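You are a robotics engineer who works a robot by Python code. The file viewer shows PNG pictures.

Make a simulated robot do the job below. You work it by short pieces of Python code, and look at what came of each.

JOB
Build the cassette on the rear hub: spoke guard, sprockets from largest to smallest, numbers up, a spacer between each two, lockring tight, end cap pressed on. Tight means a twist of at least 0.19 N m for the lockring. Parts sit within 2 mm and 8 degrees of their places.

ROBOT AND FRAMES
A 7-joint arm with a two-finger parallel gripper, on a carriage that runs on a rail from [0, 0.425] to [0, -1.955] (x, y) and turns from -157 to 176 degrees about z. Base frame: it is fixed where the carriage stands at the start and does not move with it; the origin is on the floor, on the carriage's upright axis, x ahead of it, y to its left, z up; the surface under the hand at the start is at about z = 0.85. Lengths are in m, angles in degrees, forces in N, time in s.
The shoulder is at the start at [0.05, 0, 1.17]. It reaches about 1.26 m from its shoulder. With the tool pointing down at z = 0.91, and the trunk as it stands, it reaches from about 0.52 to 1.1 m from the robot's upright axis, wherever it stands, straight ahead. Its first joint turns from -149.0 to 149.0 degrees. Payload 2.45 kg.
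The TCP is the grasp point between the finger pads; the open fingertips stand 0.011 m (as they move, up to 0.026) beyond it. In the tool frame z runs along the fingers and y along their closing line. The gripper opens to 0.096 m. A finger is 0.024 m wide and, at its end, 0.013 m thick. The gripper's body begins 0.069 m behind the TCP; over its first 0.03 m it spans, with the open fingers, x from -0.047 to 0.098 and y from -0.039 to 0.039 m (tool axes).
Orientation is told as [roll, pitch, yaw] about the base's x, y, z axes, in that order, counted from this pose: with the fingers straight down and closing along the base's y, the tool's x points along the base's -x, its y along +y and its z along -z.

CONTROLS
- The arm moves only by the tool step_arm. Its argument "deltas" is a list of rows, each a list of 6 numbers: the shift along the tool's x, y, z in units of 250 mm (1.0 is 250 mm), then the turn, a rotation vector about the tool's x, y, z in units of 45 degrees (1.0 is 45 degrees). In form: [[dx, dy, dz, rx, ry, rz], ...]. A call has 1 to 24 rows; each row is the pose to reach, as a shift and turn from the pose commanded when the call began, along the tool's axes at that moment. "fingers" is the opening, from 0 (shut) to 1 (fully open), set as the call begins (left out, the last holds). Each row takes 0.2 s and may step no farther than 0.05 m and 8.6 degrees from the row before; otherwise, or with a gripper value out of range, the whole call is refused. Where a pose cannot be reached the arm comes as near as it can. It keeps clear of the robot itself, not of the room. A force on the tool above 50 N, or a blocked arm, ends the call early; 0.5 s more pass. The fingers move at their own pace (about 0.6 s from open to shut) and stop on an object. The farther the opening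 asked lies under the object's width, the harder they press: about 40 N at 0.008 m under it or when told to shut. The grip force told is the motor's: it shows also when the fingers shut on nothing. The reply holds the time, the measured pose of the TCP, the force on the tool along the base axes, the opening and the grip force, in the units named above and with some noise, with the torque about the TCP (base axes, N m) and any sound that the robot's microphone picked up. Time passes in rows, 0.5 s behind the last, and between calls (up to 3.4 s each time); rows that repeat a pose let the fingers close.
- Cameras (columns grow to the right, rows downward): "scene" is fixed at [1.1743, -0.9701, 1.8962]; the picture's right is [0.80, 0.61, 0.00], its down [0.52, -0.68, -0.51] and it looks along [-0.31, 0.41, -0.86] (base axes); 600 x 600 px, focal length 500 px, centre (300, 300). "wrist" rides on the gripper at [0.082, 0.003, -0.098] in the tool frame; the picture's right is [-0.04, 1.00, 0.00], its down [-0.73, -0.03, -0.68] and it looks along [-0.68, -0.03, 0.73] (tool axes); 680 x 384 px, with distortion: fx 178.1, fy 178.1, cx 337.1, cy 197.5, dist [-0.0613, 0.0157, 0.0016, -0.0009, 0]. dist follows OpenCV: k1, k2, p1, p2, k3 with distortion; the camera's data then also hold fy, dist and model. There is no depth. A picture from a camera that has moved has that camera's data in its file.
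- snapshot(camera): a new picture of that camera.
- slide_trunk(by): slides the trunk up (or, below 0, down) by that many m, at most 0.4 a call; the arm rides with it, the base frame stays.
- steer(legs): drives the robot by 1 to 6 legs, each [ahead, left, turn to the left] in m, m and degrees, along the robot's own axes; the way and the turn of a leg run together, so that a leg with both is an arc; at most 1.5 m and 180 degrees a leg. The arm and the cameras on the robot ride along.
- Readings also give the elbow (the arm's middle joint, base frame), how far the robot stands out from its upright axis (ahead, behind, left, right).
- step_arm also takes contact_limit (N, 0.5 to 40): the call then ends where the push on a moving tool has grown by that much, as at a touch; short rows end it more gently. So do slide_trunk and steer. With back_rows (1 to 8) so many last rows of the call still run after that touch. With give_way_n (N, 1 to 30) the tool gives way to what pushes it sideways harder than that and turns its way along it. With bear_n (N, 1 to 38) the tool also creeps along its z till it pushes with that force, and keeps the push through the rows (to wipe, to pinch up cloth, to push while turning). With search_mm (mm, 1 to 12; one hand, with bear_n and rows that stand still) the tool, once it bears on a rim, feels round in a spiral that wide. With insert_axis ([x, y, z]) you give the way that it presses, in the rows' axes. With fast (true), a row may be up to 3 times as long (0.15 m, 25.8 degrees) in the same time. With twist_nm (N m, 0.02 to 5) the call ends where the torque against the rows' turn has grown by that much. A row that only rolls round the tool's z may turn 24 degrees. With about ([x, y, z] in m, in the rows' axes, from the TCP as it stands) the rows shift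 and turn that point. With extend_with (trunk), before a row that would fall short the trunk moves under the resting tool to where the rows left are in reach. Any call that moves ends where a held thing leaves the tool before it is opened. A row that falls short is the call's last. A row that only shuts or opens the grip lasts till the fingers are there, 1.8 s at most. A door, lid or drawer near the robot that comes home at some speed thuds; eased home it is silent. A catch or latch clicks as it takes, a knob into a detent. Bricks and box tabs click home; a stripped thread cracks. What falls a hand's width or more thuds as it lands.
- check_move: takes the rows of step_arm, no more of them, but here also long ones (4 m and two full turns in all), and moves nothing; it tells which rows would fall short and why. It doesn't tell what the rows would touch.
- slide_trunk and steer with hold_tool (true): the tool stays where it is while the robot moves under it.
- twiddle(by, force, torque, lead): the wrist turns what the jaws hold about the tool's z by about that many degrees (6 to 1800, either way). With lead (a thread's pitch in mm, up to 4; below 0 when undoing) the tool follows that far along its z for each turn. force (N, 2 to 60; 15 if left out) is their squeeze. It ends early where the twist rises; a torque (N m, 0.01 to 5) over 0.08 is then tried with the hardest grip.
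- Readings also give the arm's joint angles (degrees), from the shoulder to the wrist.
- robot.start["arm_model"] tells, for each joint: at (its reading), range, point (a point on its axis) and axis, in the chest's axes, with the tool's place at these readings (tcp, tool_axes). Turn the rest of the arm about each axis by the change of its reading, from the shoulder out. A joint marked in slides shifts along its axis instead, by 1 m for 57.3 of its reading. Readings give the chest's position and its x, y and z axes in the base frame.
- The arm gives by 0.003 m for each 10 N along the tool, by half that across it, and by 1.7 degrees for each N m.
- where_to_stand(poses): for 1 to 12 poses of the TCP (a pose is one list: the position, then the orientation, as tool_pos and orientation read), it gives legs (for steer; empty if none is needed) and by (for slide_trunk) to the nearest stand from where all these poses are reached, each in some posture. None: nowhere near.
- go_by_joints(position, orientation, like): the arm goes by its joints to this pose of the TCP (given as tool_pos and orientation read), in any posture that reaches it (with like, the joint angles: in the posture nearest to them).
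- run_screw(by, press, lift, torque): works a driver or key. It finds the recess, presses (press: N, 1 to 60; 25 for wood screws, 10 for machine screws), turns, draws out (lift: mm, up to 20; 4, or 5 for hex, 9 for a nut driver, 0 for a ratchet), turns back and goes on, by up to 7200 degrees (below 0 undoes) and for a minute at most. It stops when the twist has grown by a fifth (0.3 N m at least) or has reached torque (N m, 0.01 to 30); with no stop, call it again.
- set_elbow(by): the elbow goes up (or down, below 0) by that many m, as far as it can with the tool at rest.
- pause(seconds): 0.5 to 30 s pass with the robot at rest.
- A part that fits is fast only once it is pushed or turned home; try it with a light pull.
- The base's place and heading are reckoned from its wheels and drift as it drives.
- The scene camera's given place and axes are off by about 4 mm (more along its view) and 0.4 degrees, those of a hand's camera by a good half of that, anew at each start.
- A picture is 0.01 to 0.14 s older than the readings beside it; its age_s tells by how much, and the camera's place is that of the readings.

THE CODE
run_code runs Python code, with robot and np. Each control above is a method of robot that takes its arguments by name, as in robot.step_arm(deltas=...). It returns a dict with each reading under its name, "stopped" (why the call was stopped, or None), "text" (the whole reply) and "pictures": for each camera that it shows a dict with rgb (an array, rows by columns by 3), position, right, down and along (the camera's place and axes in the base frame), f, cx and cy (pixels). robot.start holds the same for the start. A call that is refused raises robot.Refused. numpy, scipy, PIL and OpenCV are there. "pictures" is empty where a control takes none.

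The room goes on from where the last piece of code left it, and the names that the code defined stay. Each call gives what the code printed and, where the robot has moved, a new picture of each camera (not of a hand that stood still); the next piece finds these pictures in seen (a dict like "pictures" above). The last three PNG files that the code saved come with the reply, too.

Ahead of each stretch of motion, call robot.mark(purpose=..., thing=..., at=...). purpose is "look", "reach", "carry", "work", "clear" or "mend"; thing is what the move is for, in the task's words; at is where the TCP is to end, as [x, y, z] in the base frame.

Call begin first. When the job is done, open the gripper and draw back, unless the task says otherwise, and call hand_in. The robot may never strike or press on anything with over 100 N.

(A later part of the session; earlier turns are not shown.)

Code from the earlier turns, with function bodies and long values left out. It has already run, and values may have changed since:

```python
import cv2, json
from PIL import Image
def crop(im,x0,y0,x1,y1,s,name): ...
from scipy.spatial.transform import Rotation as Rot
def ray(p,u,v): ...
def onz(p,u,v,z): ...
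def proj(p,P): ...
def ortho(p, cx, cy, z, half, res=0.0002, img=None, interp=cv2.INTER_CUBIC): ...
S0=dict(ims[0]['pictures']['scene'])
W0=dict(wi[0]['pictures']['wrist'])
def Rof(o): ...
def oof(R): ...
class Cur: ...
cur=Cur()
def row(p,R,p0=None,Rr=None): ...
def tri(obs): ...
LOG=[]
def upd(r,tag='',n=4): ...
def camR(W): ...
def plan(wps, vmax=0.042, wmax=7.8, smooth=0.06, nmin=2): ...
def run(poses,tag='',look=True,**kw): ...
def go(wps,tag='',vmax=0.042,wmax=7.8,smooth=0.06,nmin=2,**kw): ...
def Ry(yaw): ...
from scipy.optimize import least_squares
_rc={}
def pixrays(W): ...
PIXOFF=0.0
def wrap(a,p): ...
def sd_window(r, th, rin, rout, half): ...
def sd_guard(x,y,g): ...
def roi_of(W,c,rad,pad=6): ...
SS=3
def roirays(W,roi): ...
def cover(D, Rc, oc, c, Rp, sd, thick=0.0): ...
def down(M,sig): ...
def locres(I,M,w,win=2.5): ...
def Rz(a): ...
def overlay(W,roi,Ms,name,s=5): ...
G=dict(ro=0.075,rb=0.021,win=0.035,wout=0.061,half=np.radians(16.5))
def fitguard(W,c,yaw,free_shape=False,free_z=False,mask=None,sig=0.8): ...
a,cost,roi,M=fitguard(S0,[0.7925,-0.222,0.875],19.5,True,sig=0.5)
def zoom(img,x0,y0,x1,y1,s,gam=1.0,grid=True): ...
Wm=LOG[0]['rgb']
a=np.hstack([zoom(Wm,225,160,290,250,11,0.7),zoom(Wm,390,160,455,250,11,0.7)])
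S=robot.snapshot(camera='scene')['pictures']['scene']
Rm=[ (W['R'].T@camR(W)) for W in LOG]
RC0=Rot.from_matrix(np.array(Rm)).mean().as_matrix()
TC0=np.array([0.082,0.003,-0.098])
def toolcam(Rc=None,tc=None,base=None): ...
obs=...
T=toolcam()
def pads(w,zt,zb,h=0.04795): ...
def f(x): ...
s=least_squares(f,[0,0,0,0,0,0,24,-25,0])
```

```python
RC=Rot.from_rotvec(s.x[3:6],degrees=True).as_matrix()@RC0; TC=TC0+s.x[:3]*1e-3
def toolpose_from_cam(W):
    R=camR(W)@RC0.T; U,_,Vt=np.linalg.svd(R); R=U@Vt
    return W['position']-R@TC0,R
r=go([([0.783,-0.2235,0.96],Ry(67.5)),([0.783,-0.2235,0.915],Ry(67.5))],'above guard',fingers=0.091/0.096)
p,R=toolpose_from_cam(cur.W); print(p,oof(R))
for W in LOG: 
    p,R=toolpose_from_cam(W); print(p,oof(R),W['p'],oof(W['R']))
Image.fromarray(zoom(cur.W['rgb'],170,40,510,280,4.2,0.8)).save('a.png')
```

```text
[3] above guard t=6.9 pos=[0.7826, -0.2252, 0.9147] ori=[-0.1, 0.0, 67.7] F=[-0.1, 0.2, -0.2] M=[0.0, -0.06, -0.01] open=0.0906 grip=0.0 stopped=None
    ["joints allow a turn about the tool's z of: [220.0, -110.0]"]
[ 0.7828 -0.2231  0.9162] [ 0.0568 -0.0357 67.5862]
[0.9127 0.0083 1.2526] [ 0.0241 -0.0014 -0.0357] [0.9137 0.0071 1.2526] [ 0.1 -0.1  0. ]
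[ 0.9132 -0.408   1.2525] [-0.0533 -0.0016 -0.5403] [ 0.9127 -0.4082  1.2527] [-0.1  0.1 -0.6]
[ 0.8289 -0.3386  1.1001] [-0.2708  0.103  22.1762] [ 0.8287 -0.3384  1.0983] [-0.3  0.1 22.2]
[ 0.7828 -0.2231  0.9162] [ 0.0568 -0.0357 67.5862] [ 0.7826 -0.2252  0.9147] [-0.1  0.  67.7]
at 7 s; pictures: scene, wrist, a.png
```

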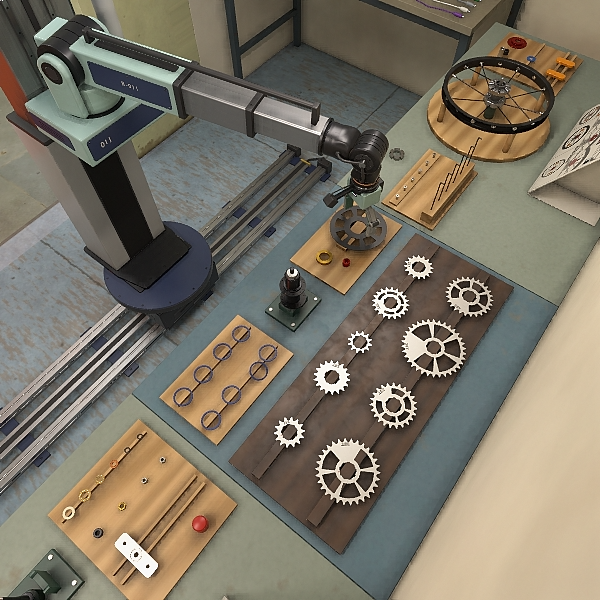

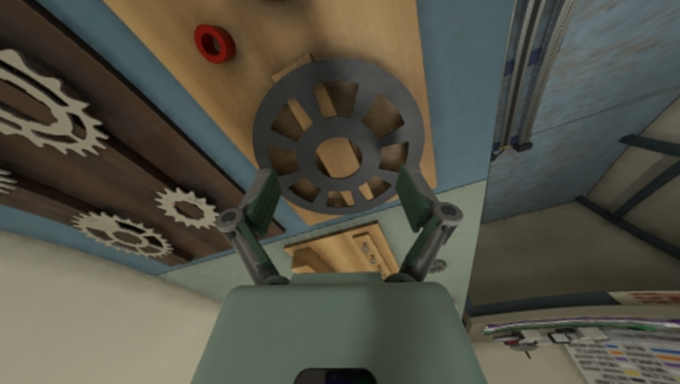

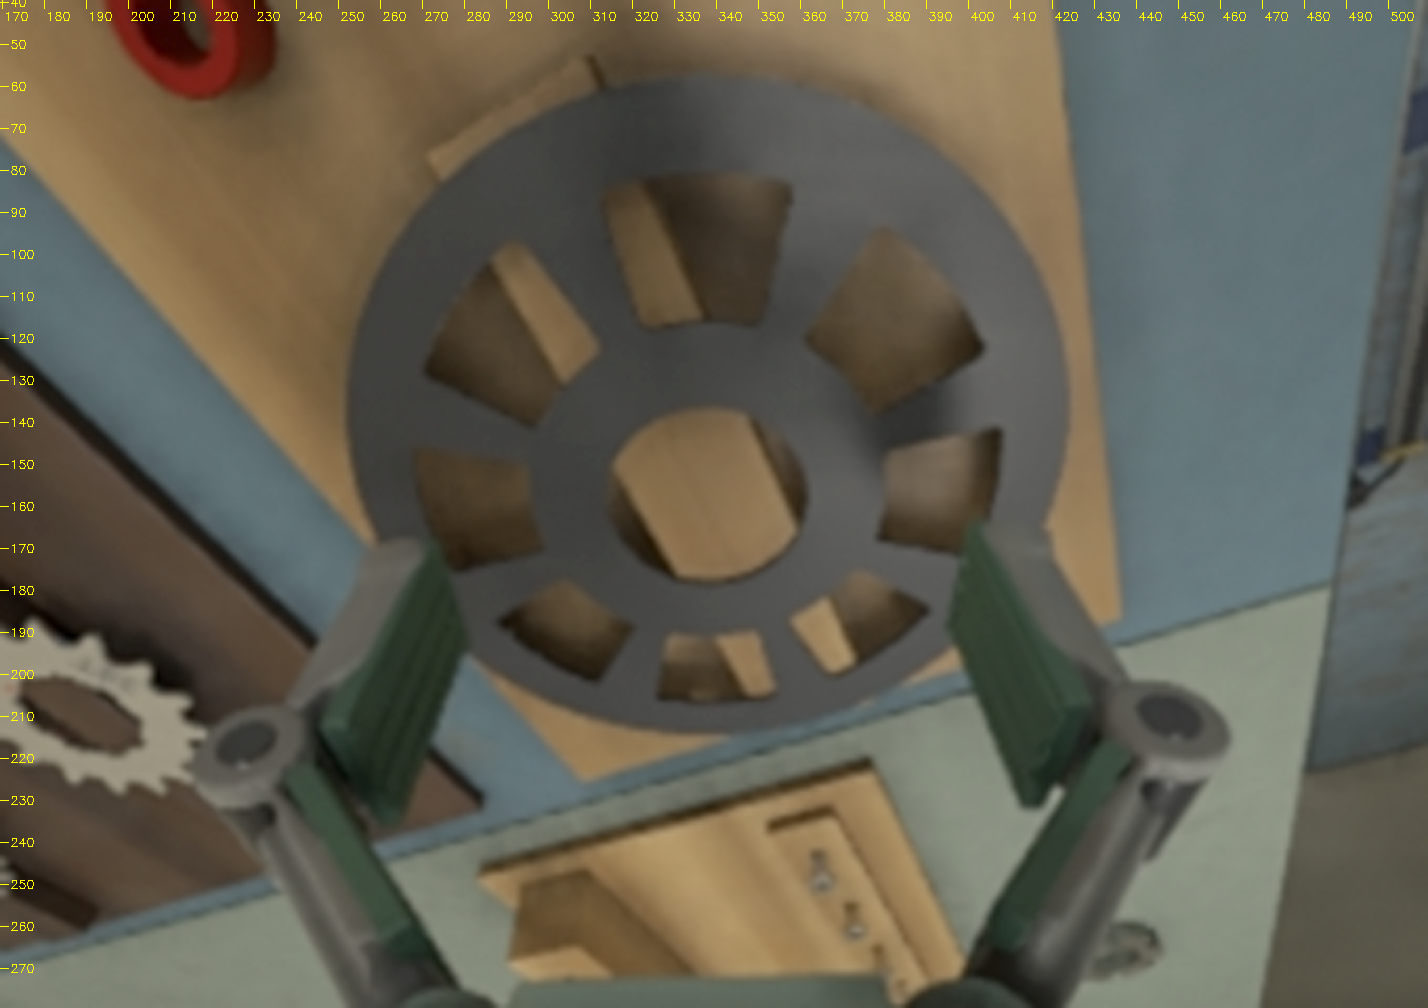

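```python
def truecam(W,p=None,R=None):
    if p is None: p,R=toolpose_from_cam(W)
    V=dict(W); Rc=R@RC; V.update(position=p+R@TC,right=Rc[:,0],down=Rc[:,1],along=Rc[:,2],tp=p,tR=R); return V
def tipz(op):
    L=0.055; s0=np.sin(np.radians(44.6)); s=s0-(0.096-op)/2/L
    return 0.011+L*(np.sqrt(1-s*s)-np.cos(np.radians(44.6)))
def fingermask(op,grow=2):
    T=toolcam(RC,TC); m=np.ones((384,680),np.uint8); h=op/2; zt=tipz(op)
    def box(xs,ys,zs): return [[x,y,z] for x in xs for y in ys for z in zs]
    for sgn in (-1,1):
        A=box((-.0115,.0115),(sgn*h,sgn*(h+.014)),(zt,zt-.044))
        B=box((-.012,.012),(sgn*(h+.003),sgn*(h+.02)),(zt-.034,zt-.056))
        C=box((-.012,.012),(sgn*.015,sgn*.036),(-.07,-.085))
        for P in (A,B+C):
            cv2.fillConvexPoly(m,cv2.convexHull(proj(T,np.array(P)).round().astype(np.int32)),0)
    m[268:,185:495]=0
    return cv2.erode(m,np.ones((2*grow+1,2*grow+1),np.uint8))
def fitpart(V,sd,c,Rp,rad,free='xyw',shape=None,skeys=(),thick=0.002,mask=None,sig=0.8,chan=None,coarse=(2.0,),band=None):
    roi=roi_of(V,c,rad); D=roirays(V,roi); x0,y0,x1,y1=roi
    I=V['rgb'][y0:y1,x0:x1].astype(float); w=np.ones(I.shape[:2]) if mask is None else mask[y0:y1,x0:x1].astype(float)
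    I=I.mean(2,keepdims=True) if chan is None else chan(I)
    c=np.array(c,float); n=len(free)
    def unpack(x):
        d=dict(zip(free,x)); g=dict(shape or {})
        for i,k in enumerate(skeys): g[k]=g[k]+x[n+i]*(np.radians(1) if k.startswith(('half','a_')) else 1e-3)
        cc=c+np.array([d.get('x',0),d.get('y',0),d.get('z',0)])*1e-3
        RR=Rot.from_rotvec([d.get('a',0),d.get('b',0),0],degrees=True).as_matrix()@Rp@Rz(d.get('w',0))
        return cc,RR,g
    def M(x):
        cc,RR,g=unpack(x); return cover(D,camR(V),V['position'],cc,RR,lambda a,b:sd(a,b,g),thick)
    x=np.zeros(n+len(skeys))
    for sg in list(coarse)+[sig]:
        Ib=cv2.GaussianBlur(I,(0,0),np.sqrt(sg**2-sig**2)).reshape(I.shape) if sg>sig else I
        m=down(M(x),sg+0.7); ww=w*((m>0.02)&(m<0.98))
        f=lambda x: np.concatenate([locres(Ib,down(M(x),sg),ww,1.5+sg*1.5)[ww>0].ravel(),x*0.05])
        s=least_squares(lambda x:f(x-20),x+20,diff_step=2e-3,loss='soft_l1',f_scale=3,max_nfev=20); x=s.x-20
    cc,RR,g=unpack(x)
    return dict(c=cc,R=RR,g=g,rms=float(np.sqrt(np.mean(s.fun**2))),roi=roi,M=M(x),ori=Rot.from_matrix(RR).as_euler('xyz',degrees=True),V=V)
def show(F,name,s=6): return overlay(F['V'],F['roi'],F['M'],name,s)
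def pr(F,t=''): print(t,(F['c']*1000).round(2),F['ori'].round(2),'rms %.2f'%F['rms'],{k:round(float(v*1000 if not k.startswith(('half','a_')) else np.degrees(v)),2) for k,v in F['g'].items() if isinstance(v,float)})
G=dict(ro=0.074,rb=0.0211,win=0.0373,wout=0.0614,half=float(np.radians(16.1)))
gch=lambda I: np.stack([I[...,0]-I[...,2],I.mean(2)*0.5],-1)
V3=truecam(LOG[3]); V2=truecam(LOG[2])
m=fingermask(LOG[3]['opening'])
F3=fitpart(V3,sd_guard,[0.783,-0.2235,0.875],Rz(22.5),0.08,'xyzabw',G,('rb','win','wout','half'),mask=m,chan=gch); pr(F3); show(F3,'a.png')
F2=fitpart(V2,sd_guard,[0.783,-0.2235,0.875],Rz(22.5),0.08,'xyzabw',F3['g'],(),chan=gch); pr(F2)
for F in (F2,F3): print(F['V']['position'],F['c']-F['V']['position'])
Image.fromarray((LOG[3]['rgb']*(0.5+0.5*m[...,None])).astype(np.uint8)).resize((1360,768)).save('b.png')
```

```text
[ 782.7  -220.75  871.8 ] [-0.59  0.85 22.34] rms 2.08 {'ro': 74.0, 'rb': 21.3, 'win': 37.42, 'wout': 61.3, 'half': 15.9}
 [ 782.39 -223.66  872.76] [ 0.03  1.43 22.47] rms 2.67 {'ro': 74.0, 'rb': 21.3, 'win': 37.42, 'wout': 61.3, 'half': 15.9}
[ 0.7544 -0.3654  1.1951] [ 0.028   0.1417 -0.3223]
[ 0.7499 -0.2954  1.0111] [ 0.0328  0.0746 -0.1393]
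at 7 s; pictures: a.png, b.png
```

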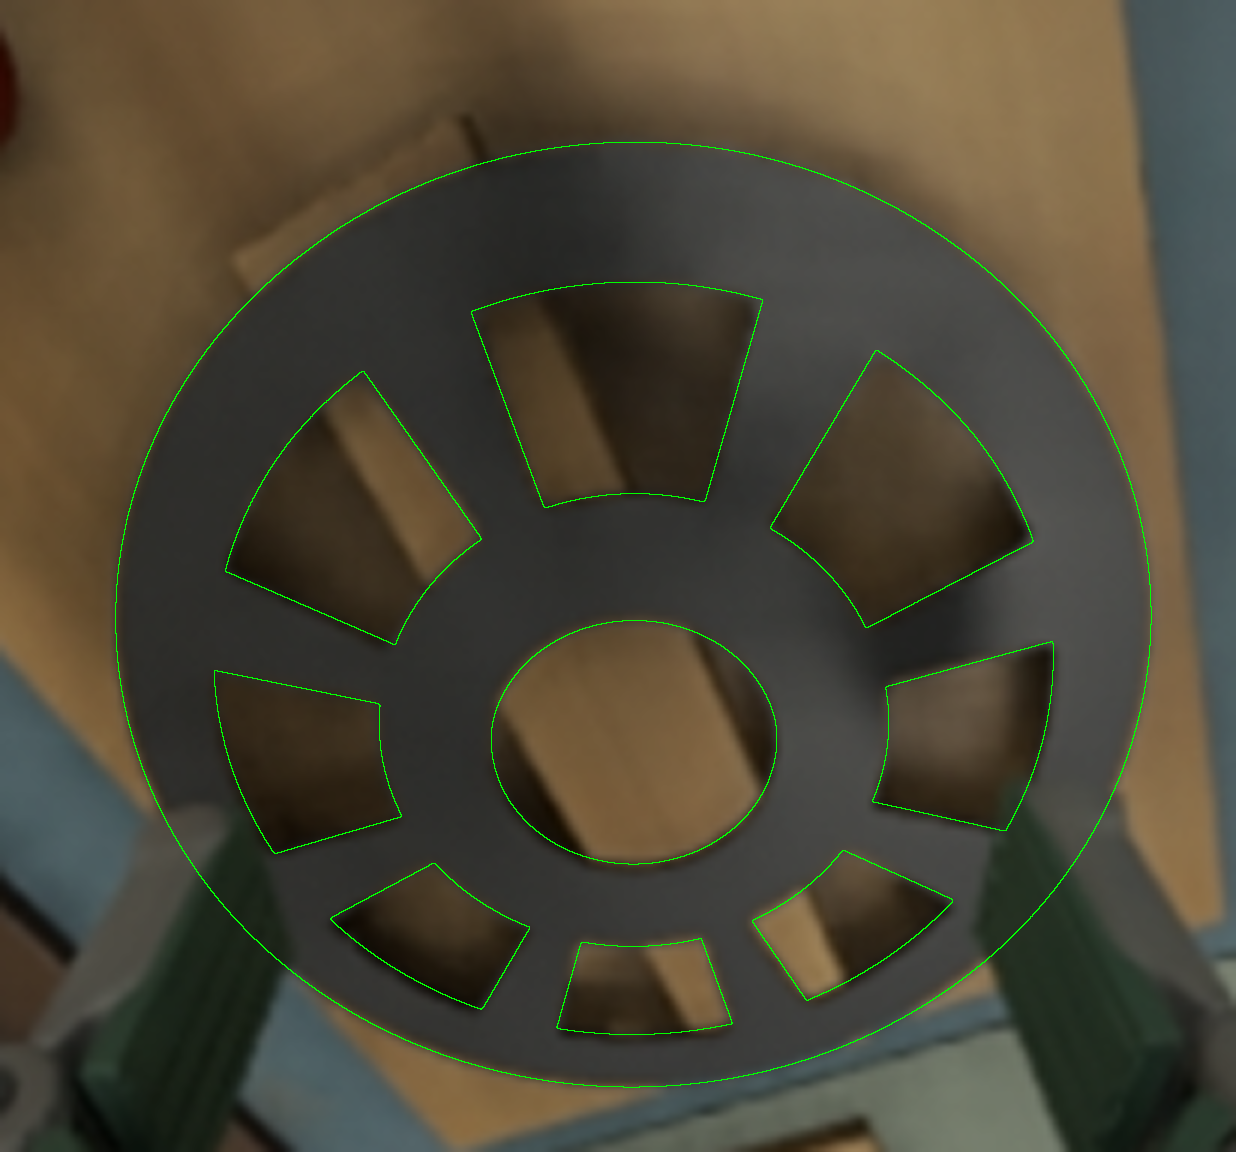

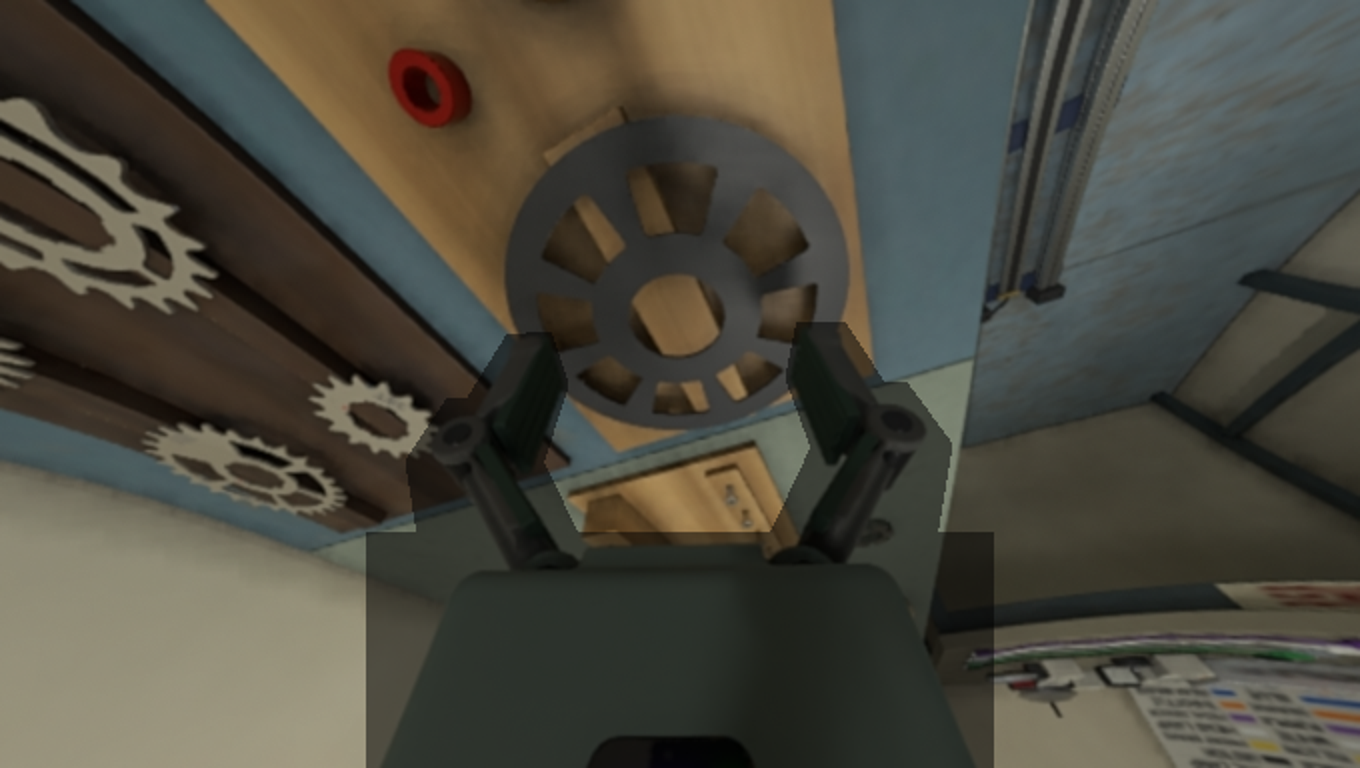

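```python
from scipy.ndimage import map_coordinates
init=dict(A=(434,347,0.0735),B=(348,471,0.0645),C=(469,296,0.0575),D=(393,405,0.050),E=(391,303,0.0445),F=(332,377,0.0407),G=(419,267,0.0367),H=(290,432,0.033),I=(360,342,0.029))
gray=S0['rgb'].astype(float).mean(2)
SP={}
for k,(u,v,rt) in init.items():
    c=onz(S0,u,v,0.873); th=np.linspace(0,2*np.pi,720,endpoint=False)
    pf=0
    for rr in np.linspace(rt-0.005,rt-0.002,4):
        uv=proj(S0,c+rr*np.stack([np.cos(th),np.sin(th),0*th],1)); pf=pf+map_coordinates(gray,[uv[:,1],uv[:,0]],order=1)
    Fq=np.fft.rfft(pf); N=int(np.argmax(np.abs(Fq[8:45]))+8); ph=-np.angle(Fq[N])/N
    SP[k]=dict(N=N,c=c,rt=rt,ph=np.degrees(ph)); print(k,N,c,np.degrees(ph),12.7/np.sin(np.pi/N)/2)
Image.fromarray(zoom(LOG[3]['rgb'],0,40,230,270,6,0.8)).save('a.png')
```

```text
A 34 [ 1.1219 -0.403   0.873 ] 2.876231742145956 68.82099169136733
B 30 [ 1.1207 -0.743   0.873 ] -2.30741762421986 60.74900368276073
C 26 [ 1.1218 -0.2345  0.873 ] -3.4107383452838023 52.681059297048094
D 23 [ 1.12  -0.574  0.873] -3.5384768574212244 46.63403294525984
E 21 [ 0.9839 -0.3638  0.873 ] 0.47379324554938357 42.60536398778333
F 18 [ 0.9808 -0.6007  0.873 ] 6.191154559134961 36.56819256796207
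G 16 [ 0.9841 -0.234   0.873 ] 8.259489938123258 32.54902618631713
H 15 [ 0.9819 -0.7512  0.873 ] 4.270055596191634 30.54181308912523
I 12 [ 0.9824 -0.4935  0.873 ] -10.71938331665401 24.534515987742335
at 7 s; pictures: a.png
```

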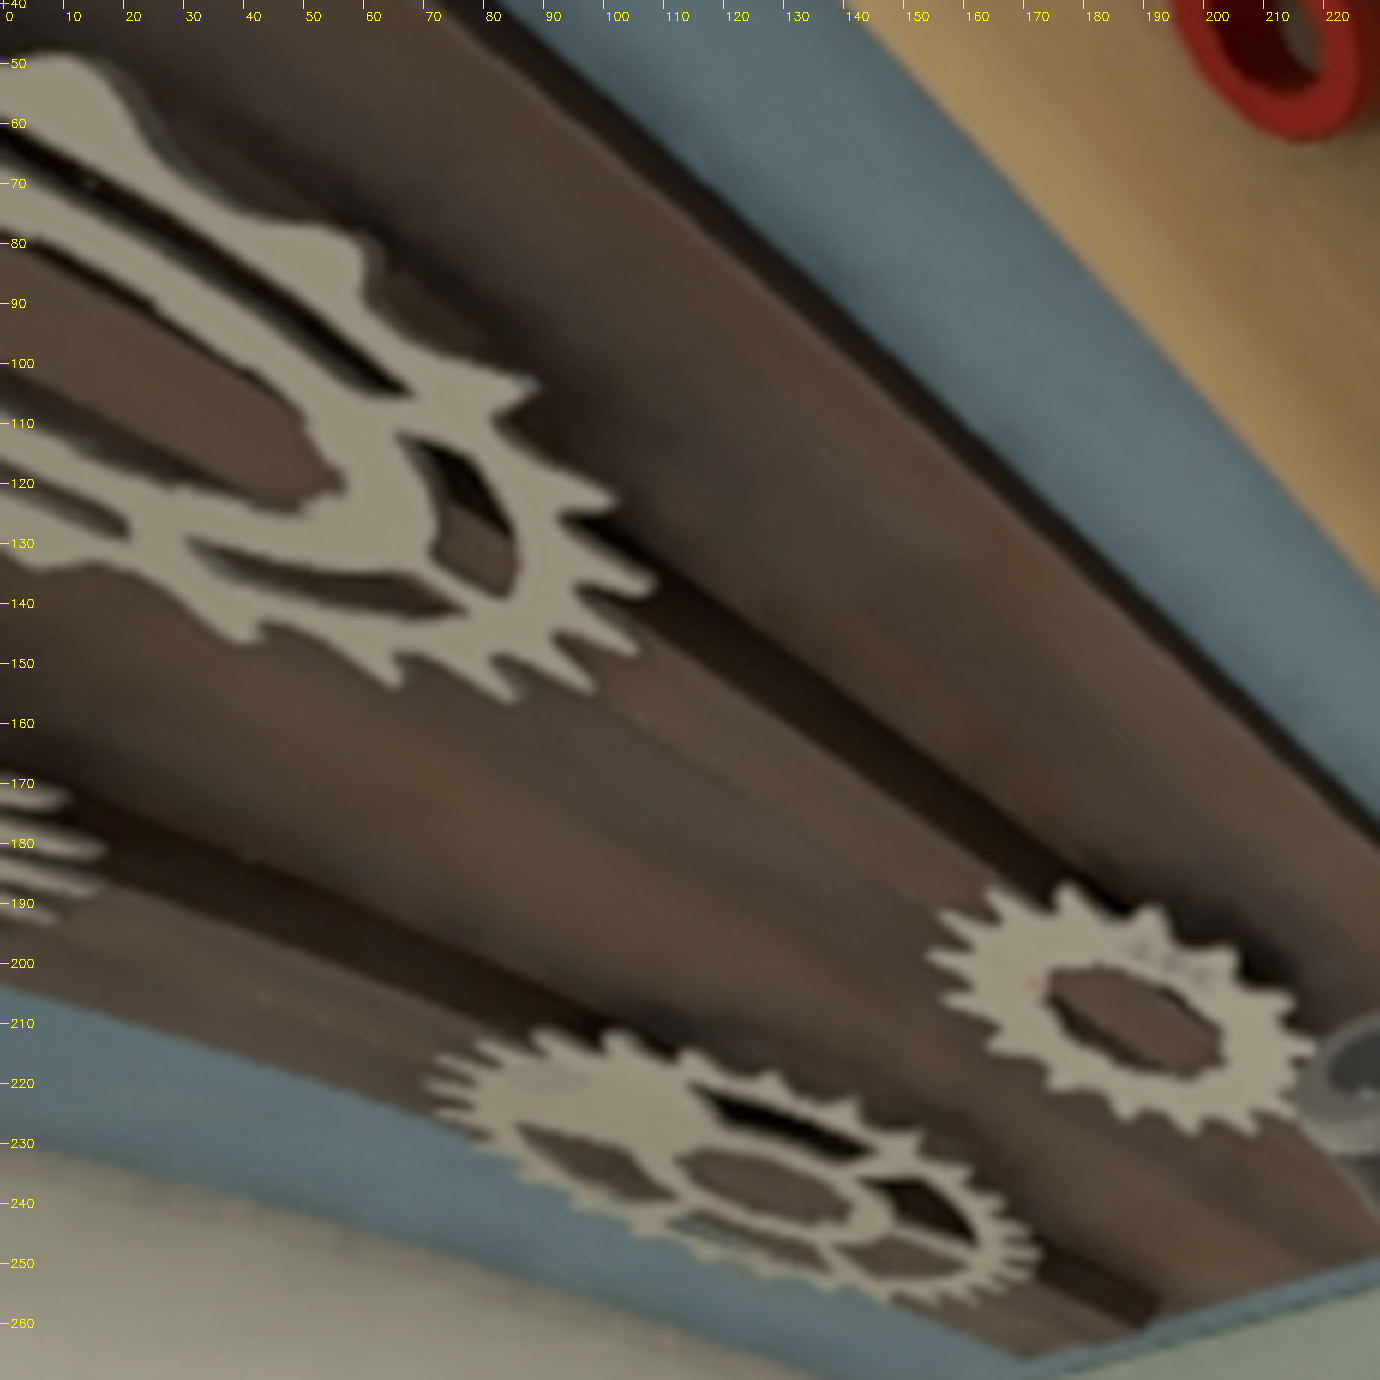

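```python
def sd_spr(x,y,g):
    # part frame: key at angle 0, number / solid sector at -90 deg
    r=np.hypot(x,y); th=np.arctan2(y,x); N=g['N']; rp=0.0127/np.sin(np.pi/N)/2
    a=np.abs(wrap(th-g['a_t'],2*np.pi/N))      # angle from a tooth's middle
    s=a*rp; q=r-rp
    hw=g['wt']+(g['wr']-g['wt'])*(g['tip']-q)/(g['tip']+g['root'])
    k=(g['wr']-g['wt'])/(g['tip']+g['root'])
    tooth=np.maximum((s-hw)/np.sqrt(1+k*k),q-g['tip'])
    d=np.minimum(tooth,q+g['root'])
    d=np.maximum(d,g['rb']-r)
    if N>=21:
        t2=th+np.pi/2; wd=sd_window(r,wrap(t2,np.pi/3),g['win'],rp-g['wo'],g['half'])
        wd=np.where(np.abs(wrap(t2,2*np.pi))<np.pi/6,np.maximum(wd,0.002),wd)
        d=np.maximum(d,-wd)
    return d
key0=dict(A=-56,B=-138,C=-12,D=-103,E=-30,F=-165,G=-70,H=-125,I=-90)
for k,sp in SP.items():
    N=sp['N']; g=dict(N=N,tip=0.0033,root=0.004,wt=0.001,wr=0.0042,rb=0.0167,win=0.0235,wo=0.0105,half=float(np.radians(24)),a_t=float(np.radians(wrap(sp['ph']-key0[k],360/N))))
    sk=('tip','root','wr','rb')+(('win','wo','half','a_t') if N>=21 else ())
    F=fitpart(S0,sd_spr,sp['c'],Rz(key0[k]),sp['rt']+0.004,'xyw',g,sk,thick=0,sig=0.45,coarse=(1.0,)); pr(F,k+str(N)); sp['FS']=F
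    print('    pitch',360/N,'tooth at',F['ori'][2]+np.degrees(F['g']['a_t']))
Image.fromarray(np.hstack([cv2.resize(show(SP[k]['FS'],None,10),(700,700)) for k in 'AD'])).save('a.png')
```

```text
A34 [1120.43 -403.81  873.  ] [  0.     0.   -55.32] rms 29.48 {'tip': 3.4, 'root': 3.83, 'wt': 1.0, 'wr': 4.07, 'rb': 16.6, 'win': 24.57, 'wo': 9.33, 'half': 23.98, 'a_t': -5.27}
    pitch 10.588235294117647 tooth at -60.58978999281783
B30 [1118.77 -742.63  873.  ] [   0.      0.   -140.22] rms 30.30 {'tip': 3.24, 'root': 3.73, 'wt': 1.0, 'wr': 4.02, 'rb': 16.44, 'win': 24.59, 'wo': 9.38, 'half': 24.44, 'a_t': 5.91}
    pitch 12.0 tooth at -134.308227646557
C26 [1121.27 -234.18  873.  ] [  0.     0.   -10.13] rms 25.44 {'tip': 3.83, 'root': 3.79, 'wt': 1.0, 'wr': 3.76, 'rb': 16.61, 'win': 24.52, 'wo': 9.06, 'half': 24.58, 'a_t': -7.03}
    pitch 13.846153846153847 tooth at -17.15467266565303
D23 [1119.58 -573.31  873.  ] [   0.     0.  -105.2] rms 32.28 {'tip': 3.24, 'root': 3.61, 'wt': 1.0, 'wr': 4.02, 'rb': 16.57, 'win': 24.51, 'wo': 9.21, 'half': 24.84, 'a_t': 7.73}
    pitch 15.652173913043478 tooth at -97.47262171679102
E21 [ 981.05 -363.2   873.  ] [  0.     0.   -35.19] rms 53.18 {'tip': 0.67, 'root': 4.13, 'wt': 1.0, 'wr': 2.26, 'rb': 16.38, 'win': 24.9, 'wo': 11.37, 'half': 24.79, 'a_t': 7.9}
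    pitch 17.142857142857142 tooth at -27.287749501865385
F18 [ 979.21 -600.65  873.  ] [   0.     0.  -164.8] rms 33.70 {'tip': 3.21, 'root': 3.54, 'wt': 1.0, 'wr': 4.42, 'rb': 16.25, 'win': 23.5, 'wo': 10.5, 'half': 24.0, 'a_t': -8.81}
    pitch 20.0 tooth at -173.60616876199987
G16 [ 981.9 -233.8  873. ] [  0.    0.  -69.6] rms 32.86 {'tip': 3.55, 'root': 3.71, 'wt': 1.0, 'wr': 4.32, 'rb': 16.32, 'win': 23.5, 'wo': 10.5, 'half': 24.0, 'a_t': 10.76}
    pitch 22.5 tooth at -58.83624089866976
H15 [ 978.62 -750.42  873.  ] [   0.      0.   -117.74] rms 53.86 {'tip': 2.17, 'root': 4.41, 'wt': 1.0, 'wr': 4.25, 'rb': 16.31, 'win': 23.5, 'wo': 10.5, 'half': 24.0, 'a_t': 9.27}
    pitch 24.0 tooth at -108.46864075971222
I12 [ 980.72 -492.99  873.  ] [  0.    0.  -89.9] rms 38.10 {'tip': 3.51, 'root': 3.52, 'wt': 1.0, 'wr': 3.97, 'rb': 16.59, 'win': 23.5, 'wo': 10.5, 'half': 24.0, 'a_t': -10.72}
    pitch 30.0 tooth at -100.61885711683712
at 7 s; pictures: a.png
```

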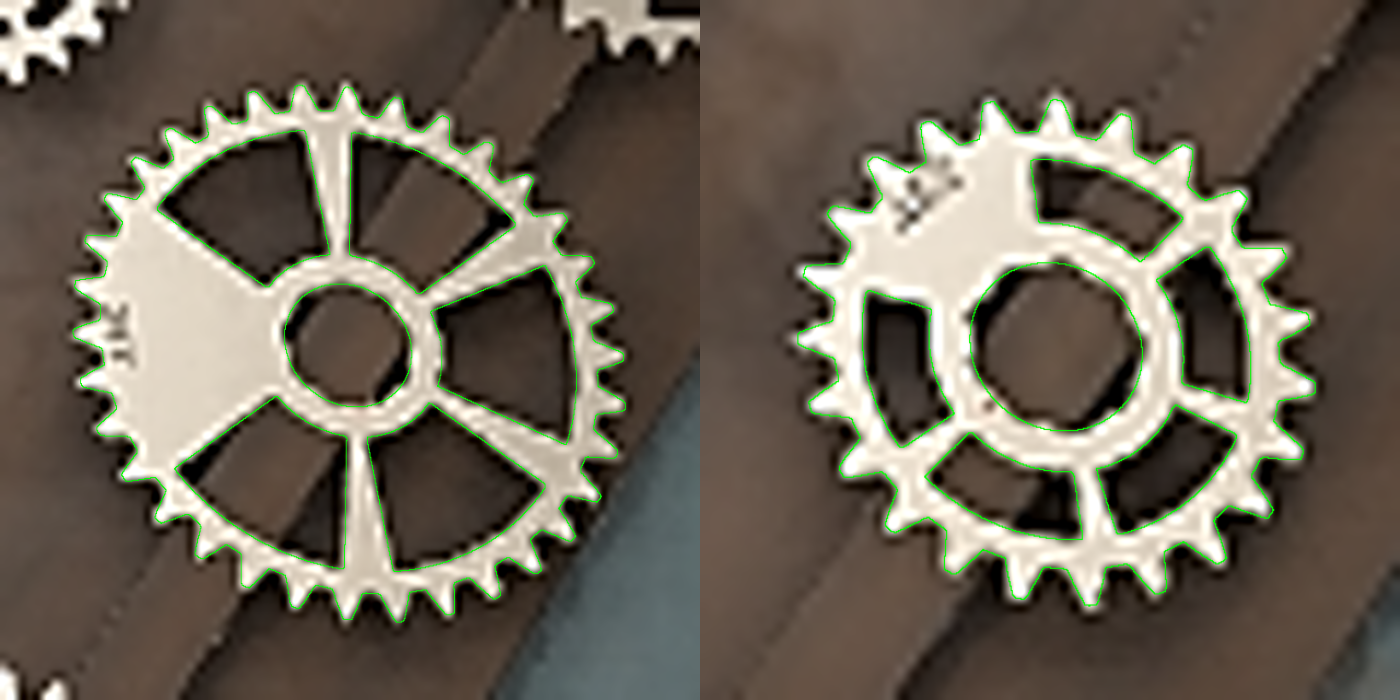

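```python
def sd_spr(x,y,g):
    r=np.hypot(x,y); th=np.arctan2(y,x); N=g['N']; rp=0.0127/np.sin(np.pi/N)/2
    a=np.abs(wrap(th-np.pi/N,2*np.pi/N)); s=a*rp; q=r-rp
    k=(g['wr']-g['wt'])/(g['tip']+g['root']); hw=g['wt']+k*(g['tip']-q)
    d=np.minimum(np.maximum((s-hw)/np.sqrt(1+k*k),q-g['tip']),q+g['root'])
    d=np.maximum(d,g['rb']-r)
    if N>=20:
        t2=th+np.pi/2; wd=sd_window(r,wrap(t2,np.pi/3),g['win'],rp-g['wo'],g['half'])
        wd=np.where(np.abs(wrap(t2,2*np.pi))<np.pi/6,np.maximum(wd,0.002),wd)
        d=np.maximum(d,-wd)
    return d
GS=dict(tip=0.0033,root=0.0038,wt=0.001,wr=0.004,rb=0.0166,win=0.0245,wo=0.0093,half=float(np.radians(24.3)))
SP['E']['N']=20; SP['H']['N']=14
key0=dict(A=-55.3,B=-140.2,C=-10.1,D=-105.2,E=-30,F=-163.6,G=-70,H=-125,I=-85.6)
def rp(N): return 0.0127/np.sin(np.pi/N)/2
for k,sp in SP.items():
    N=sp['N']; best=None
    for dw in ([0] if k not in 'EH' else [-8,0,8]):
        F=fitpart(S0,sd_spr,sp['FS']['c'],Rz(key0[k]+dw),rp(N)+0.006,'xyw',dict(GS,N=N),('tip',),thick=0,sig=0.45,coarse=(1.0,))
        if best is None or F['rms']<best['rms']: best=F
    sp['FS']=best; print(k,N,best['c']*1000,best['ori'][2].round(2),round(best['rms'],1),best['g']['tip'])
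VS=[truecam(W) for W in LOG]
OBS=[]  # (view, name, uv)
for i,V in enumerate(VS):
    m=fingermask(V['opening'])
    for k,sp in SP.items():
        c=sp['FS']['c']+[-0.008,-0.002,0]
        uv=proj(V,c)[0]
        if not(10<uv[0]<670 and 10<uv[1]<370) or (c-V['position'])@V['along']<0.05: continue
        F=fitpart(V,sd_spr,c,sp['FS']['R'],rp(sp['N'])+0.008,'xyw',dict(GS,N=sp['N']),(),thick=0,sig=0.9,coarse=(3.0,1.8),mask=m)
        print(i,k,(F['c']*1000).round(1),(F['ori'][2]-sp['FS']['ori'][2]).round(2),round(F['rms'],1))
        OBS.append((i,k,proj(V,F['c'])[0],F['rms']))
```

```text
A 34 [1120.4435 -403.8104  873.    ] -55.29 29.5 0.0034108042345501696
B 30 [1118.7943 -742.6299  873.    ] -140.3 30.1 0.003265071989397419
C 26 [1121.2649 -234.1691  873.    ] -10.24 25.5 0.0037217241784951753
D 23 [1119.5987 -573.2821  873.    ] -105.28 32.5 0.003237333728021951
E 20 [ 981.3353 -363.4703  873.    ] -35.31 33.3 0.003462533641006366
F 18 [ 979.2276 -600.6342  873.    ] -163.68 32.9 0.0034171221757151172
G 16 [ 981.9341 -233.8132  873.    ] -70.06 32.5 0.0036393158539738224
H 14 [ 979.6152 -751.9189  873.    ] -125.32 35.0 0.0032557450831773443
I 12 [ 980.7199 -492.9725  873.    ] -85.6 37.0 0.003410692880437636
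0 A [1103.5 -397.5  873. ] 0.34 6.7
0 B [1102.4 -729.9  873. ] 0.48 6.7
0 C [1104.1 -230.6  873. ] 0.1 5.6
0 D [1102.8 -563.9  873. ] 0.46 5.7
0 E [ 966.7 -359.1  873. ] 0.33 7.0
0 F [ 965.2 -593.2  873. ] 320.37 6.2
0 G [ 966.9 -231.   873. ] -22.33 6.6
0 H [ 965.9 -742.6  873. ] 26.37 4.9
0 I [ 966.4 -487.   873. ] 0.48 6.1
1 A [1105.  -406.2  873. ] 0.22 6.3
1 B [1105.2 -740.4  873. ] 0.5 6.1
1 C [1105.2 -238.7  873. ] -0.05 6.4
1 D [1105.  -573.3  873. ] 0.42 5.6
1 E [ 967.9 -366.4  873. ] 0.18 6.8
1 F [ 967.  -601.5  873. ] 0.43 6.5
1 G [ 967.9 -237.8  873. ] -0.03 7.0
1 H [ 968.1 -751.5  873. ] -24.99 6.2
1 I [ 968.  -494.8  873. ] 0.35 6.2
2 A [1104.9 -405.7  873. ] 0.41 7.2
2 B [1106.1 -738.7  873. ] 0.69 7.1
2 C [1104.2 -239.4  873. ] -0.2 7.9
2 D [1105.  -571.5  873. ] 0.42 6.9
2 E [ 968.8 -365.7  873. ] 0.19 7.0
2 F [ 968.4 -600.   873. ] 0.5 6.5
2 G [ 968.4 -238.2  873. ] -0.17 6.6
2 H [ 969.9 -750.5  873. ] 0.75 6.8
2 I [ 969.1 -493.5  873. ] 0.5 6.2
3 C [1100.  -235.9  873. ] 0.4 9.5
3 G [ 966.2 -235.2  873. ] 0.11 6.8
at 7 s; pictures: none, as the robot has not moved
```

```python
PADOBS=obs.copy()
ang=np.arange(8)*np.pi/4; ringpts=np.stack([np.cos(ang),np.sin(ang),0*ang],1)
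DENSE=[(2,'guard',proj(F2['V'],F2['c']+0.055*ringpts@F2['R'].T),0.055),(3,'guard',proj(F3['V'],F3['c']+0.055*ringpts@F3['R'].T),0.055)]
names=list(SP)
def BA(views,verbose=True,freef=False):
    nv=len(views)
    def un(x):
        he=x[:6]; pad=x[6:9]; zs=x[9]; gd=x[10:15]; k=x[15:18]; L=x[18:18+18].reshape(9,2); P=x[36:].reshape(nv,6)
        Rc=Rot.from_rotvec(he[3:],degrees=True).as_matrix()@RC0; tc=TC0+he[:3]*1e-3
        return he,pad,zs,gd,k,L,P,Rc,tc
    def cam(i,P,Rc,tc,k):
        p,R=toolpose_from_cam(LOG[i]); j=views.index(i)
        R=Rot.from_rotvec(P[j,3:],degrees=True).as_matrix()@R; p=p+P[j,:3]*1e-3
        V=toolcam(R@Rc,p+R@tc); return intr(V,k)
    def intr(V,k):
        V['f']=V['f']*(1+k[0]/100); V['fy']=V['f']; V['cx']+=k[1]; V['cy']+=k[2]; return V
    def f(x):
        he,pad,zs,gd,k,L,P,Rc,tc=un(x); out=[]
        out+=[(proj(intr(toolcam(Rc,tc),k),pads(pad[0]*1e-3,0.011+pad[2]*1e-3,pad[1]*1e-3))-PADOBS).ravel()/0.4,he[:3]/2,he[3:]/0.3,[pad[2]/1.5],k/([1,2,2] if freef else [0.001,0.5,0.5])]
        C={i:cam(i,P,Rc,tc,k) for i in views}
        for i,n,uv,rms in OBS:
            if i in views: out.append((proj(C[i],np.r_[L[names.index(n)],zs]*1e-3)[0]-uv)/0.15)
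        for i,n,uv,rad in DENSE:
            if i in views: out.append((proj(C[i],gd[:3]*1e-3+rad*gd[4]*ringpts@Rz(gd[3]).T)-uv).ravel()/0.2)
        for j,i in enumerate(views): out.append(P[j]/([5,5,0.5,0.1,0.1,0.5] if i==0 else [0.5,0.5,0.5,0.1,0.1,0.1]))
        return np.concatenate(out)
    x0=np.concatenate([np.zeros(6),[22,-32,0],[873],[783,-223,873,22.5,1],[0,0,0],np.array([SP[n]['FS']['c'][:2]*1000-[14,2] for n in names]).ravel(),np.zeros(6*nv)])
    s=least_squares(f,x0,loss='soft_l1',f_scale=2); sd=np.sqrt(np.diag(np.linalg.inv(s.jac.T@s.jac)))
    he,pad,zs,gd,k,L,P,Rc,tc=un(s.x)
    if verbose: print('cost',s.cost,len(s.fun),'\nhe',he,sd[:6],'\npad',pad,'zs',zs,sd[9],'\nguard',gd,sd[10:15],'k',k,sd[15:18],'\n',L.T,'\n',P)
    return un(s.x),s
b,s_=BA([0,1,2,3]); print(s_.fun.round(1))
b2,s2=BA([0,1,2,3],freef=True)
```

```text
cost 23.081068610513107 140 
he [-1.7189 -0.4025  2.8185 -0.2207 -0.097   0.0362] [0.2809 0.3582 1.4958 0.0798 0.1241 0.138 ] 
pad [ 22.4162 -33.0099  -1.4419] zs 870.5121262621066 1.7863039447459195 
guard [ 783.6822 -220.391   871.3315   22.366     1.0094] [0.5383 0.7603 1.8192 0.1676 0.0052] k [-0.     -0.4108 -0.3627] [0.001  0.3085 0.4235] 
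 [[1112.7847 1112.3561 1113.0073 1112.3206  973.3745  972.2814  973.3628  973.2649  973.3272]
 [-403.7005 -741.3086 -233.9706 -572.4243 -363.6007 -600.7223 -233.6939 -752.0883 -493.1164]] 
 [[ 0.4741 -0.9645  0.1095 -0.0918 -0.0476  0.0545]
 [ 0.0619  0.524   0.0085  0.1322 -0.0043 -0.0097]
 [-0.6456  0.213   0.1275  0.0653  0.0309  0.0248]
 [ 0.5411 -0.8852 -0.2514  0.0178 -0.0831 -0.029 ]]
[-1.4  0.5 -1.  -2.   1.5  0.2  1.5  1.1  1.3 -0.6  0.9 -0.5 -1.1  0.  -2.2  0.9 -0.9 -0.2  1.4 -0.7 -0.3  0.1 -1.  -0.  -0.8 -0.7 -0.7 -0.  -0.3
  0.1  0.2 -0.1 -0.4 -0.1 -0.  -0.  -0.1  0.2  0.7 -0.2  0.3  0.2 -0.   0.1 -0.1  0.3  0.2 -0.1 -0.1 -0.   0.6 -0.2  0.3  0.1  0.3 -0.  -0.1 -0.
 -0.7 -0.1  0.4  0.   0.6  0.2  0.   0.2  0.1  0.1 -0.3  0.5 -0.2 -0.1 -0.1 -0.1 -0.1 -0.2  0.2 -0.3 -0.2 -0.1 -0.1 -0.1 -0.1 -0.2  0.3  0.6  0.2
  0.5 -0.2  0.2 -0.5  0.  -0.1 -0.2  0.4 -0.7  0.4 -0.6  0.2  0.1 -0.3  0.8 -0.2  0.8 -0.2  0.1 -0.5 -0.7 -0.6 -0.7  0.4 -0.1  0.8 -0.1  0.1  0.3
  0.1 -0.2  0.2 -0.9 -0.5  0.1  0.1  1.   0.   1.3 -0.  -0.1 -1.3  0.4  0.3  0.7  0.3  0.2  1.1 -1.8 -0.5  0.2 -0.8 -0.3]
cost 17.65526903984323 140 
he [-2.0432 -0.4296  3.5998 -0.1368  0.1472  0.1325] [0.3207 0.3598 1.6449 0.0802 0.1594 0.1397] 
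pad [ 22.4437 -33.0899  -1.7479] zs 871.3340879922606 1.902851279068697 
guard [ 783.3028 -219.7862  871.6278   22.372     1.0139] [0.4996 0.7055 1.9118 0.1692 0.0055] k [-0.7686 -0.9357 -1.7724] [0.2555 0.3635 0.6997] 
 [[1114.1097 1113.5771 1114.5088 1113.5697  973.5937  972.2505  973.6855  973.1592  973.3988]
 [-404.2448 -744.8378 -233.4011 -574.355  -363.7981 -602.5313 -233.1966 -754.9977 -494.138 ]] 
 [[ 1.7565  0.5101  0.0466 -0.0405 -0.0149  0.0743]
 [ 0.2769  0.1806 -0.0192  0.0732 -0.0666 -0.0296]
 [-0.5112  0.2436  0.014   0.0354  0.0559 -0.0015]
 [ 0.1736 -0.4621 -0.0414 -0.0061 -0.0601  0.0086]]
at 7 s; pictures: none, as the robot has not moved
```

```python
def adopt(b):
    global RC,TC,KK,_rc
    he,pad,zs,gd,k,L,P,RC,TC=b; KK=k.copy(); _rc.pop('w',None)
def applyK(V):
    V['f']=V['fy']=178.1*(1+KK[0]/100); V['cx']=337.1+KK[1]; V['cy']=197.5+KK[2]; return V
def truecam(W,p=None,R=None):
    if p is None: p,R=toolpose_from_cam(W)
    V=applyK(dict(W)); Rc=R@RC; V.update(position=p+R@TC,right=Rc[:,0],down=Rc[:,1],along=Rc[:,2],tp=p,tR=R); return V
def handcam(W=None): return truecam(W0 if W is None else W,np.zeros(3),np.eye(3))
adopt(b2)
def tipz(op):
    L=0.055; s0=np.sin(np.radians(44.6)); s=s0-(0.096-op)/2/L
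    return 0.0093+L*(np.sqrt(1-s*s)-np.cos(np.radians(44.6)))
def fingermask(op,grow=2):
    T=handcam(); m=np.ones((384,680),np.uint8); h=op/2; zt=tipz(op)
    def box(xs,ys,zs): return [[x,y,z] for x in xs for y in ys for z in zs]
    for sgn in (-1,1):
        A=box((-.0115,.0115),(sgn*h,sgn*(h+.014)),(zt,zt-.044))
        B=box((-.012,.012),(sgn*(h+.003),sgn*(h+.02)),(zt-.034,zt-.056))
        C=box((-.012,.012),(sgn*.015,sgn*.036),(-.07,-.085))
        for P in (A,B+C):
            cv2.fillConvexPoly(m,cv2.convexHull(proj(T,np.array(P)).round().astype(np.int32)),0)
    m[268:,185:495]=0
    return cv2.erode(m,np.ones((2*grow+1,2*grow+1),np.uint8))
def drawpads(img,roi,s,op,zt=None):
    T=handcam(); zt=tipz(op) if zt is None else zt; P=proj(T,pads(0.0224,zt,zt-0.0424,op/2))
    for q in P: cv2.circle(img,(int((q[0]-roi[0]+.5)*s),int((q[1]-roi[1]+.5)*s)),3,(255,0,255),-1)
    return img
G=dict(ro=0.075,rb=0.0216,win=0.0379,wout=0.0621,half=float(np.radians(15.95)))
r=go([(cur.p+[0.0003,0.0033,-0.0275],Ry(67.35))],'over guard windows',vmax=0.015)
V=truecam(cur.W); print(V['tp'],oof(V['tR']),cur.p)
F=fitpart(V,sd_guard,[0.7833,-0.2198,0.8716],Rz(22.4),0.08,'xyzabw',G,(),mask=fingermask(cur.W['opening']),chan=gch); pr(F)
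print('in hand',V['tR'].T@(F['c']-V['tp'])*1000,F['ori'][2]+45-oof(V['tR'])[2]); F4=F
Image.fromarray(drawpads(show(F,None,5),F['roi'],5,cur.W['opening'])).save('a.png')
```

```text
[4] over guard windows t=8.0 pos=[0.7826, -0.2224, 0.8874] ori=[-0.1, 0.0, 67.6] F=[-0.3, -0.8, 0.9] M=[0.03, 0.04, 0.01] open=0.0906 grip=0.1 stopped=None
    ["joints allow a turn about the tool's z of: [220.0, -120.0]"]
[ 0.7834 -0.2204  0.888 ] [-0.0117  0.0134 67.7439] [ 0.7833 -0.2202  0.8875]
 [ 783.5  -218.36  871.36] [-0.02  0.27 22.55] rms 2.03 {'ro': 75.0, 'rb': 21.6, 'win': 37.9, 'wout': 62.1, 'half': 15.95}
in hand [-1.8882  0.7161 16.6215] -0.1934662056645351
at 8 s; pictures: scene, wrist, a.png
```

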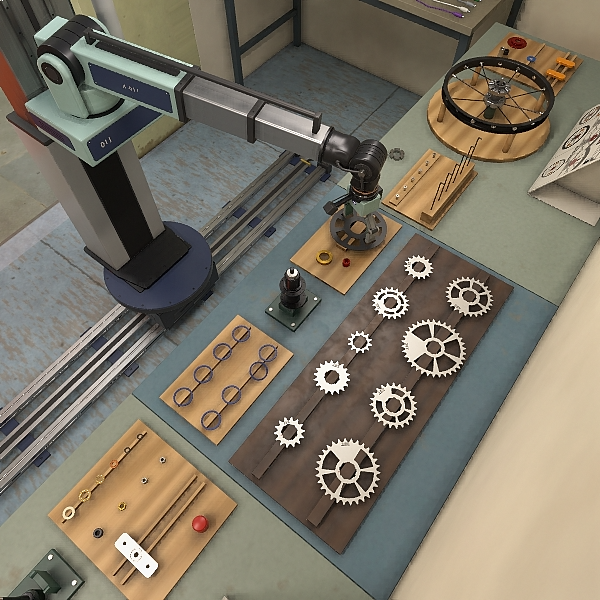

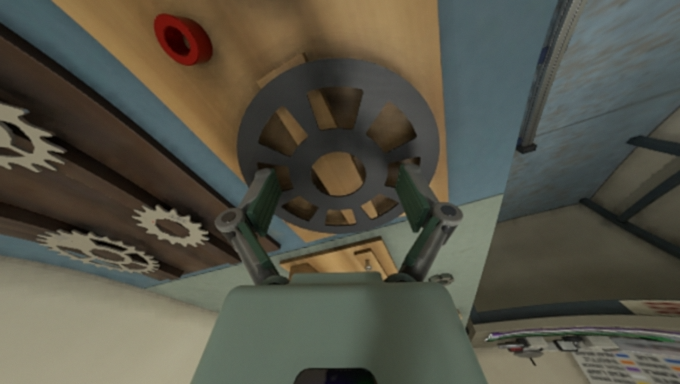

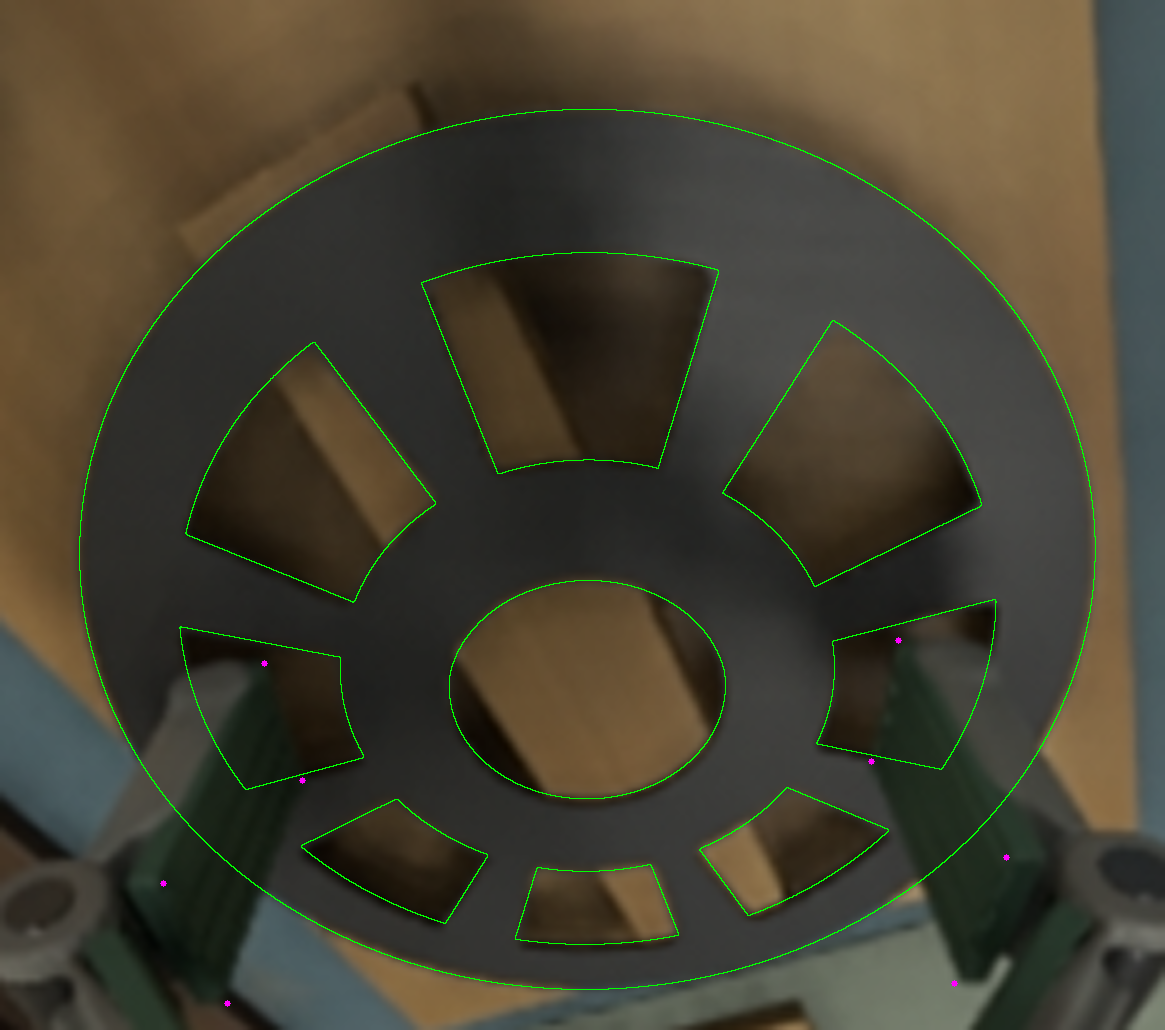

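```python
def rel(dx=0,dy=0,dz=0,w=0): return (cur.p+cur.R@np.array([dx,dy,dz])*1e-3,Rz(w)@cur.R)
r=run([rel(-1.8,0.7,1.5),rel(-1.8,0.7,4.5),rel(-1.8,0.7,7.5)],'in windows',contact_limit=4)
V=truecam(cur.W)
F=fitpart(V,sd_guard,F4['c'],F4['R'],0.08,'xyzabw',G,(),mask=fingermask(cur.W['opening']),chan=gch); pr(F)
print('in hand',V['tR'].T@(F['c']-V['tp'])*1000,F['ori'][2]+45-oof(V['tR'])[2]); F5=F
if not r['stopped'] and abs(F['ori'][0])<1 and abs(F['ori'][1])<1:
    r=run([rel()],'grip guard',fingers=0.066/0.096)
    V=truecam(cur.W)
    F=fitpart(V,sd_guard,F5['c'],F5['R'],0.08,'xyzabw',G,(),mask=fingermask(cur.W['opening']),chan=gch); pr(F)
    print('in hand',V['tR'].T@(F['c']-V['tp'])*1000,F['ori'][2]+45-oof(V['tR'])[2]); F6=F
Image.fromarray(drawpads(show(F,None,5),F['roi'],5,cur.W['opening'])).save('a.png')
```

```text
[5] in windows t=9.2 pos=[0.7852, -0.2192, 0.8846] ori=[-0.1, 0.0, 67.6] F=[0.0, -0.2, 2.8] M=[-0.03, 0.0, 0.02] open=0.0914 grip=0.2 stopped=stopped in row 3: the force on the tool changed by as much as was asked; the commanded pose now lies on the row's line, as far along as the tool got
    ["joints allow a turn about the tool's z of: [220.0, -120.0]", "stopped in row 3: the force on the tool changed by as much as was asked; the commanded pose now lies on the row's line, as far along as the tool got"]
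 [ 782.99 -219.74  870.91] [ 0.06  0.28 22.52] rms 2.02 {'ro': 75.0, 'rb': 21.6, 'win': 37.9, 'wout': 62.1, 'half': 15.95}
in hand [ 0.9368 -0.1856 14.5317] -0.2083844181389054
at 9 s; pictures: scene, wrist, a.png
```

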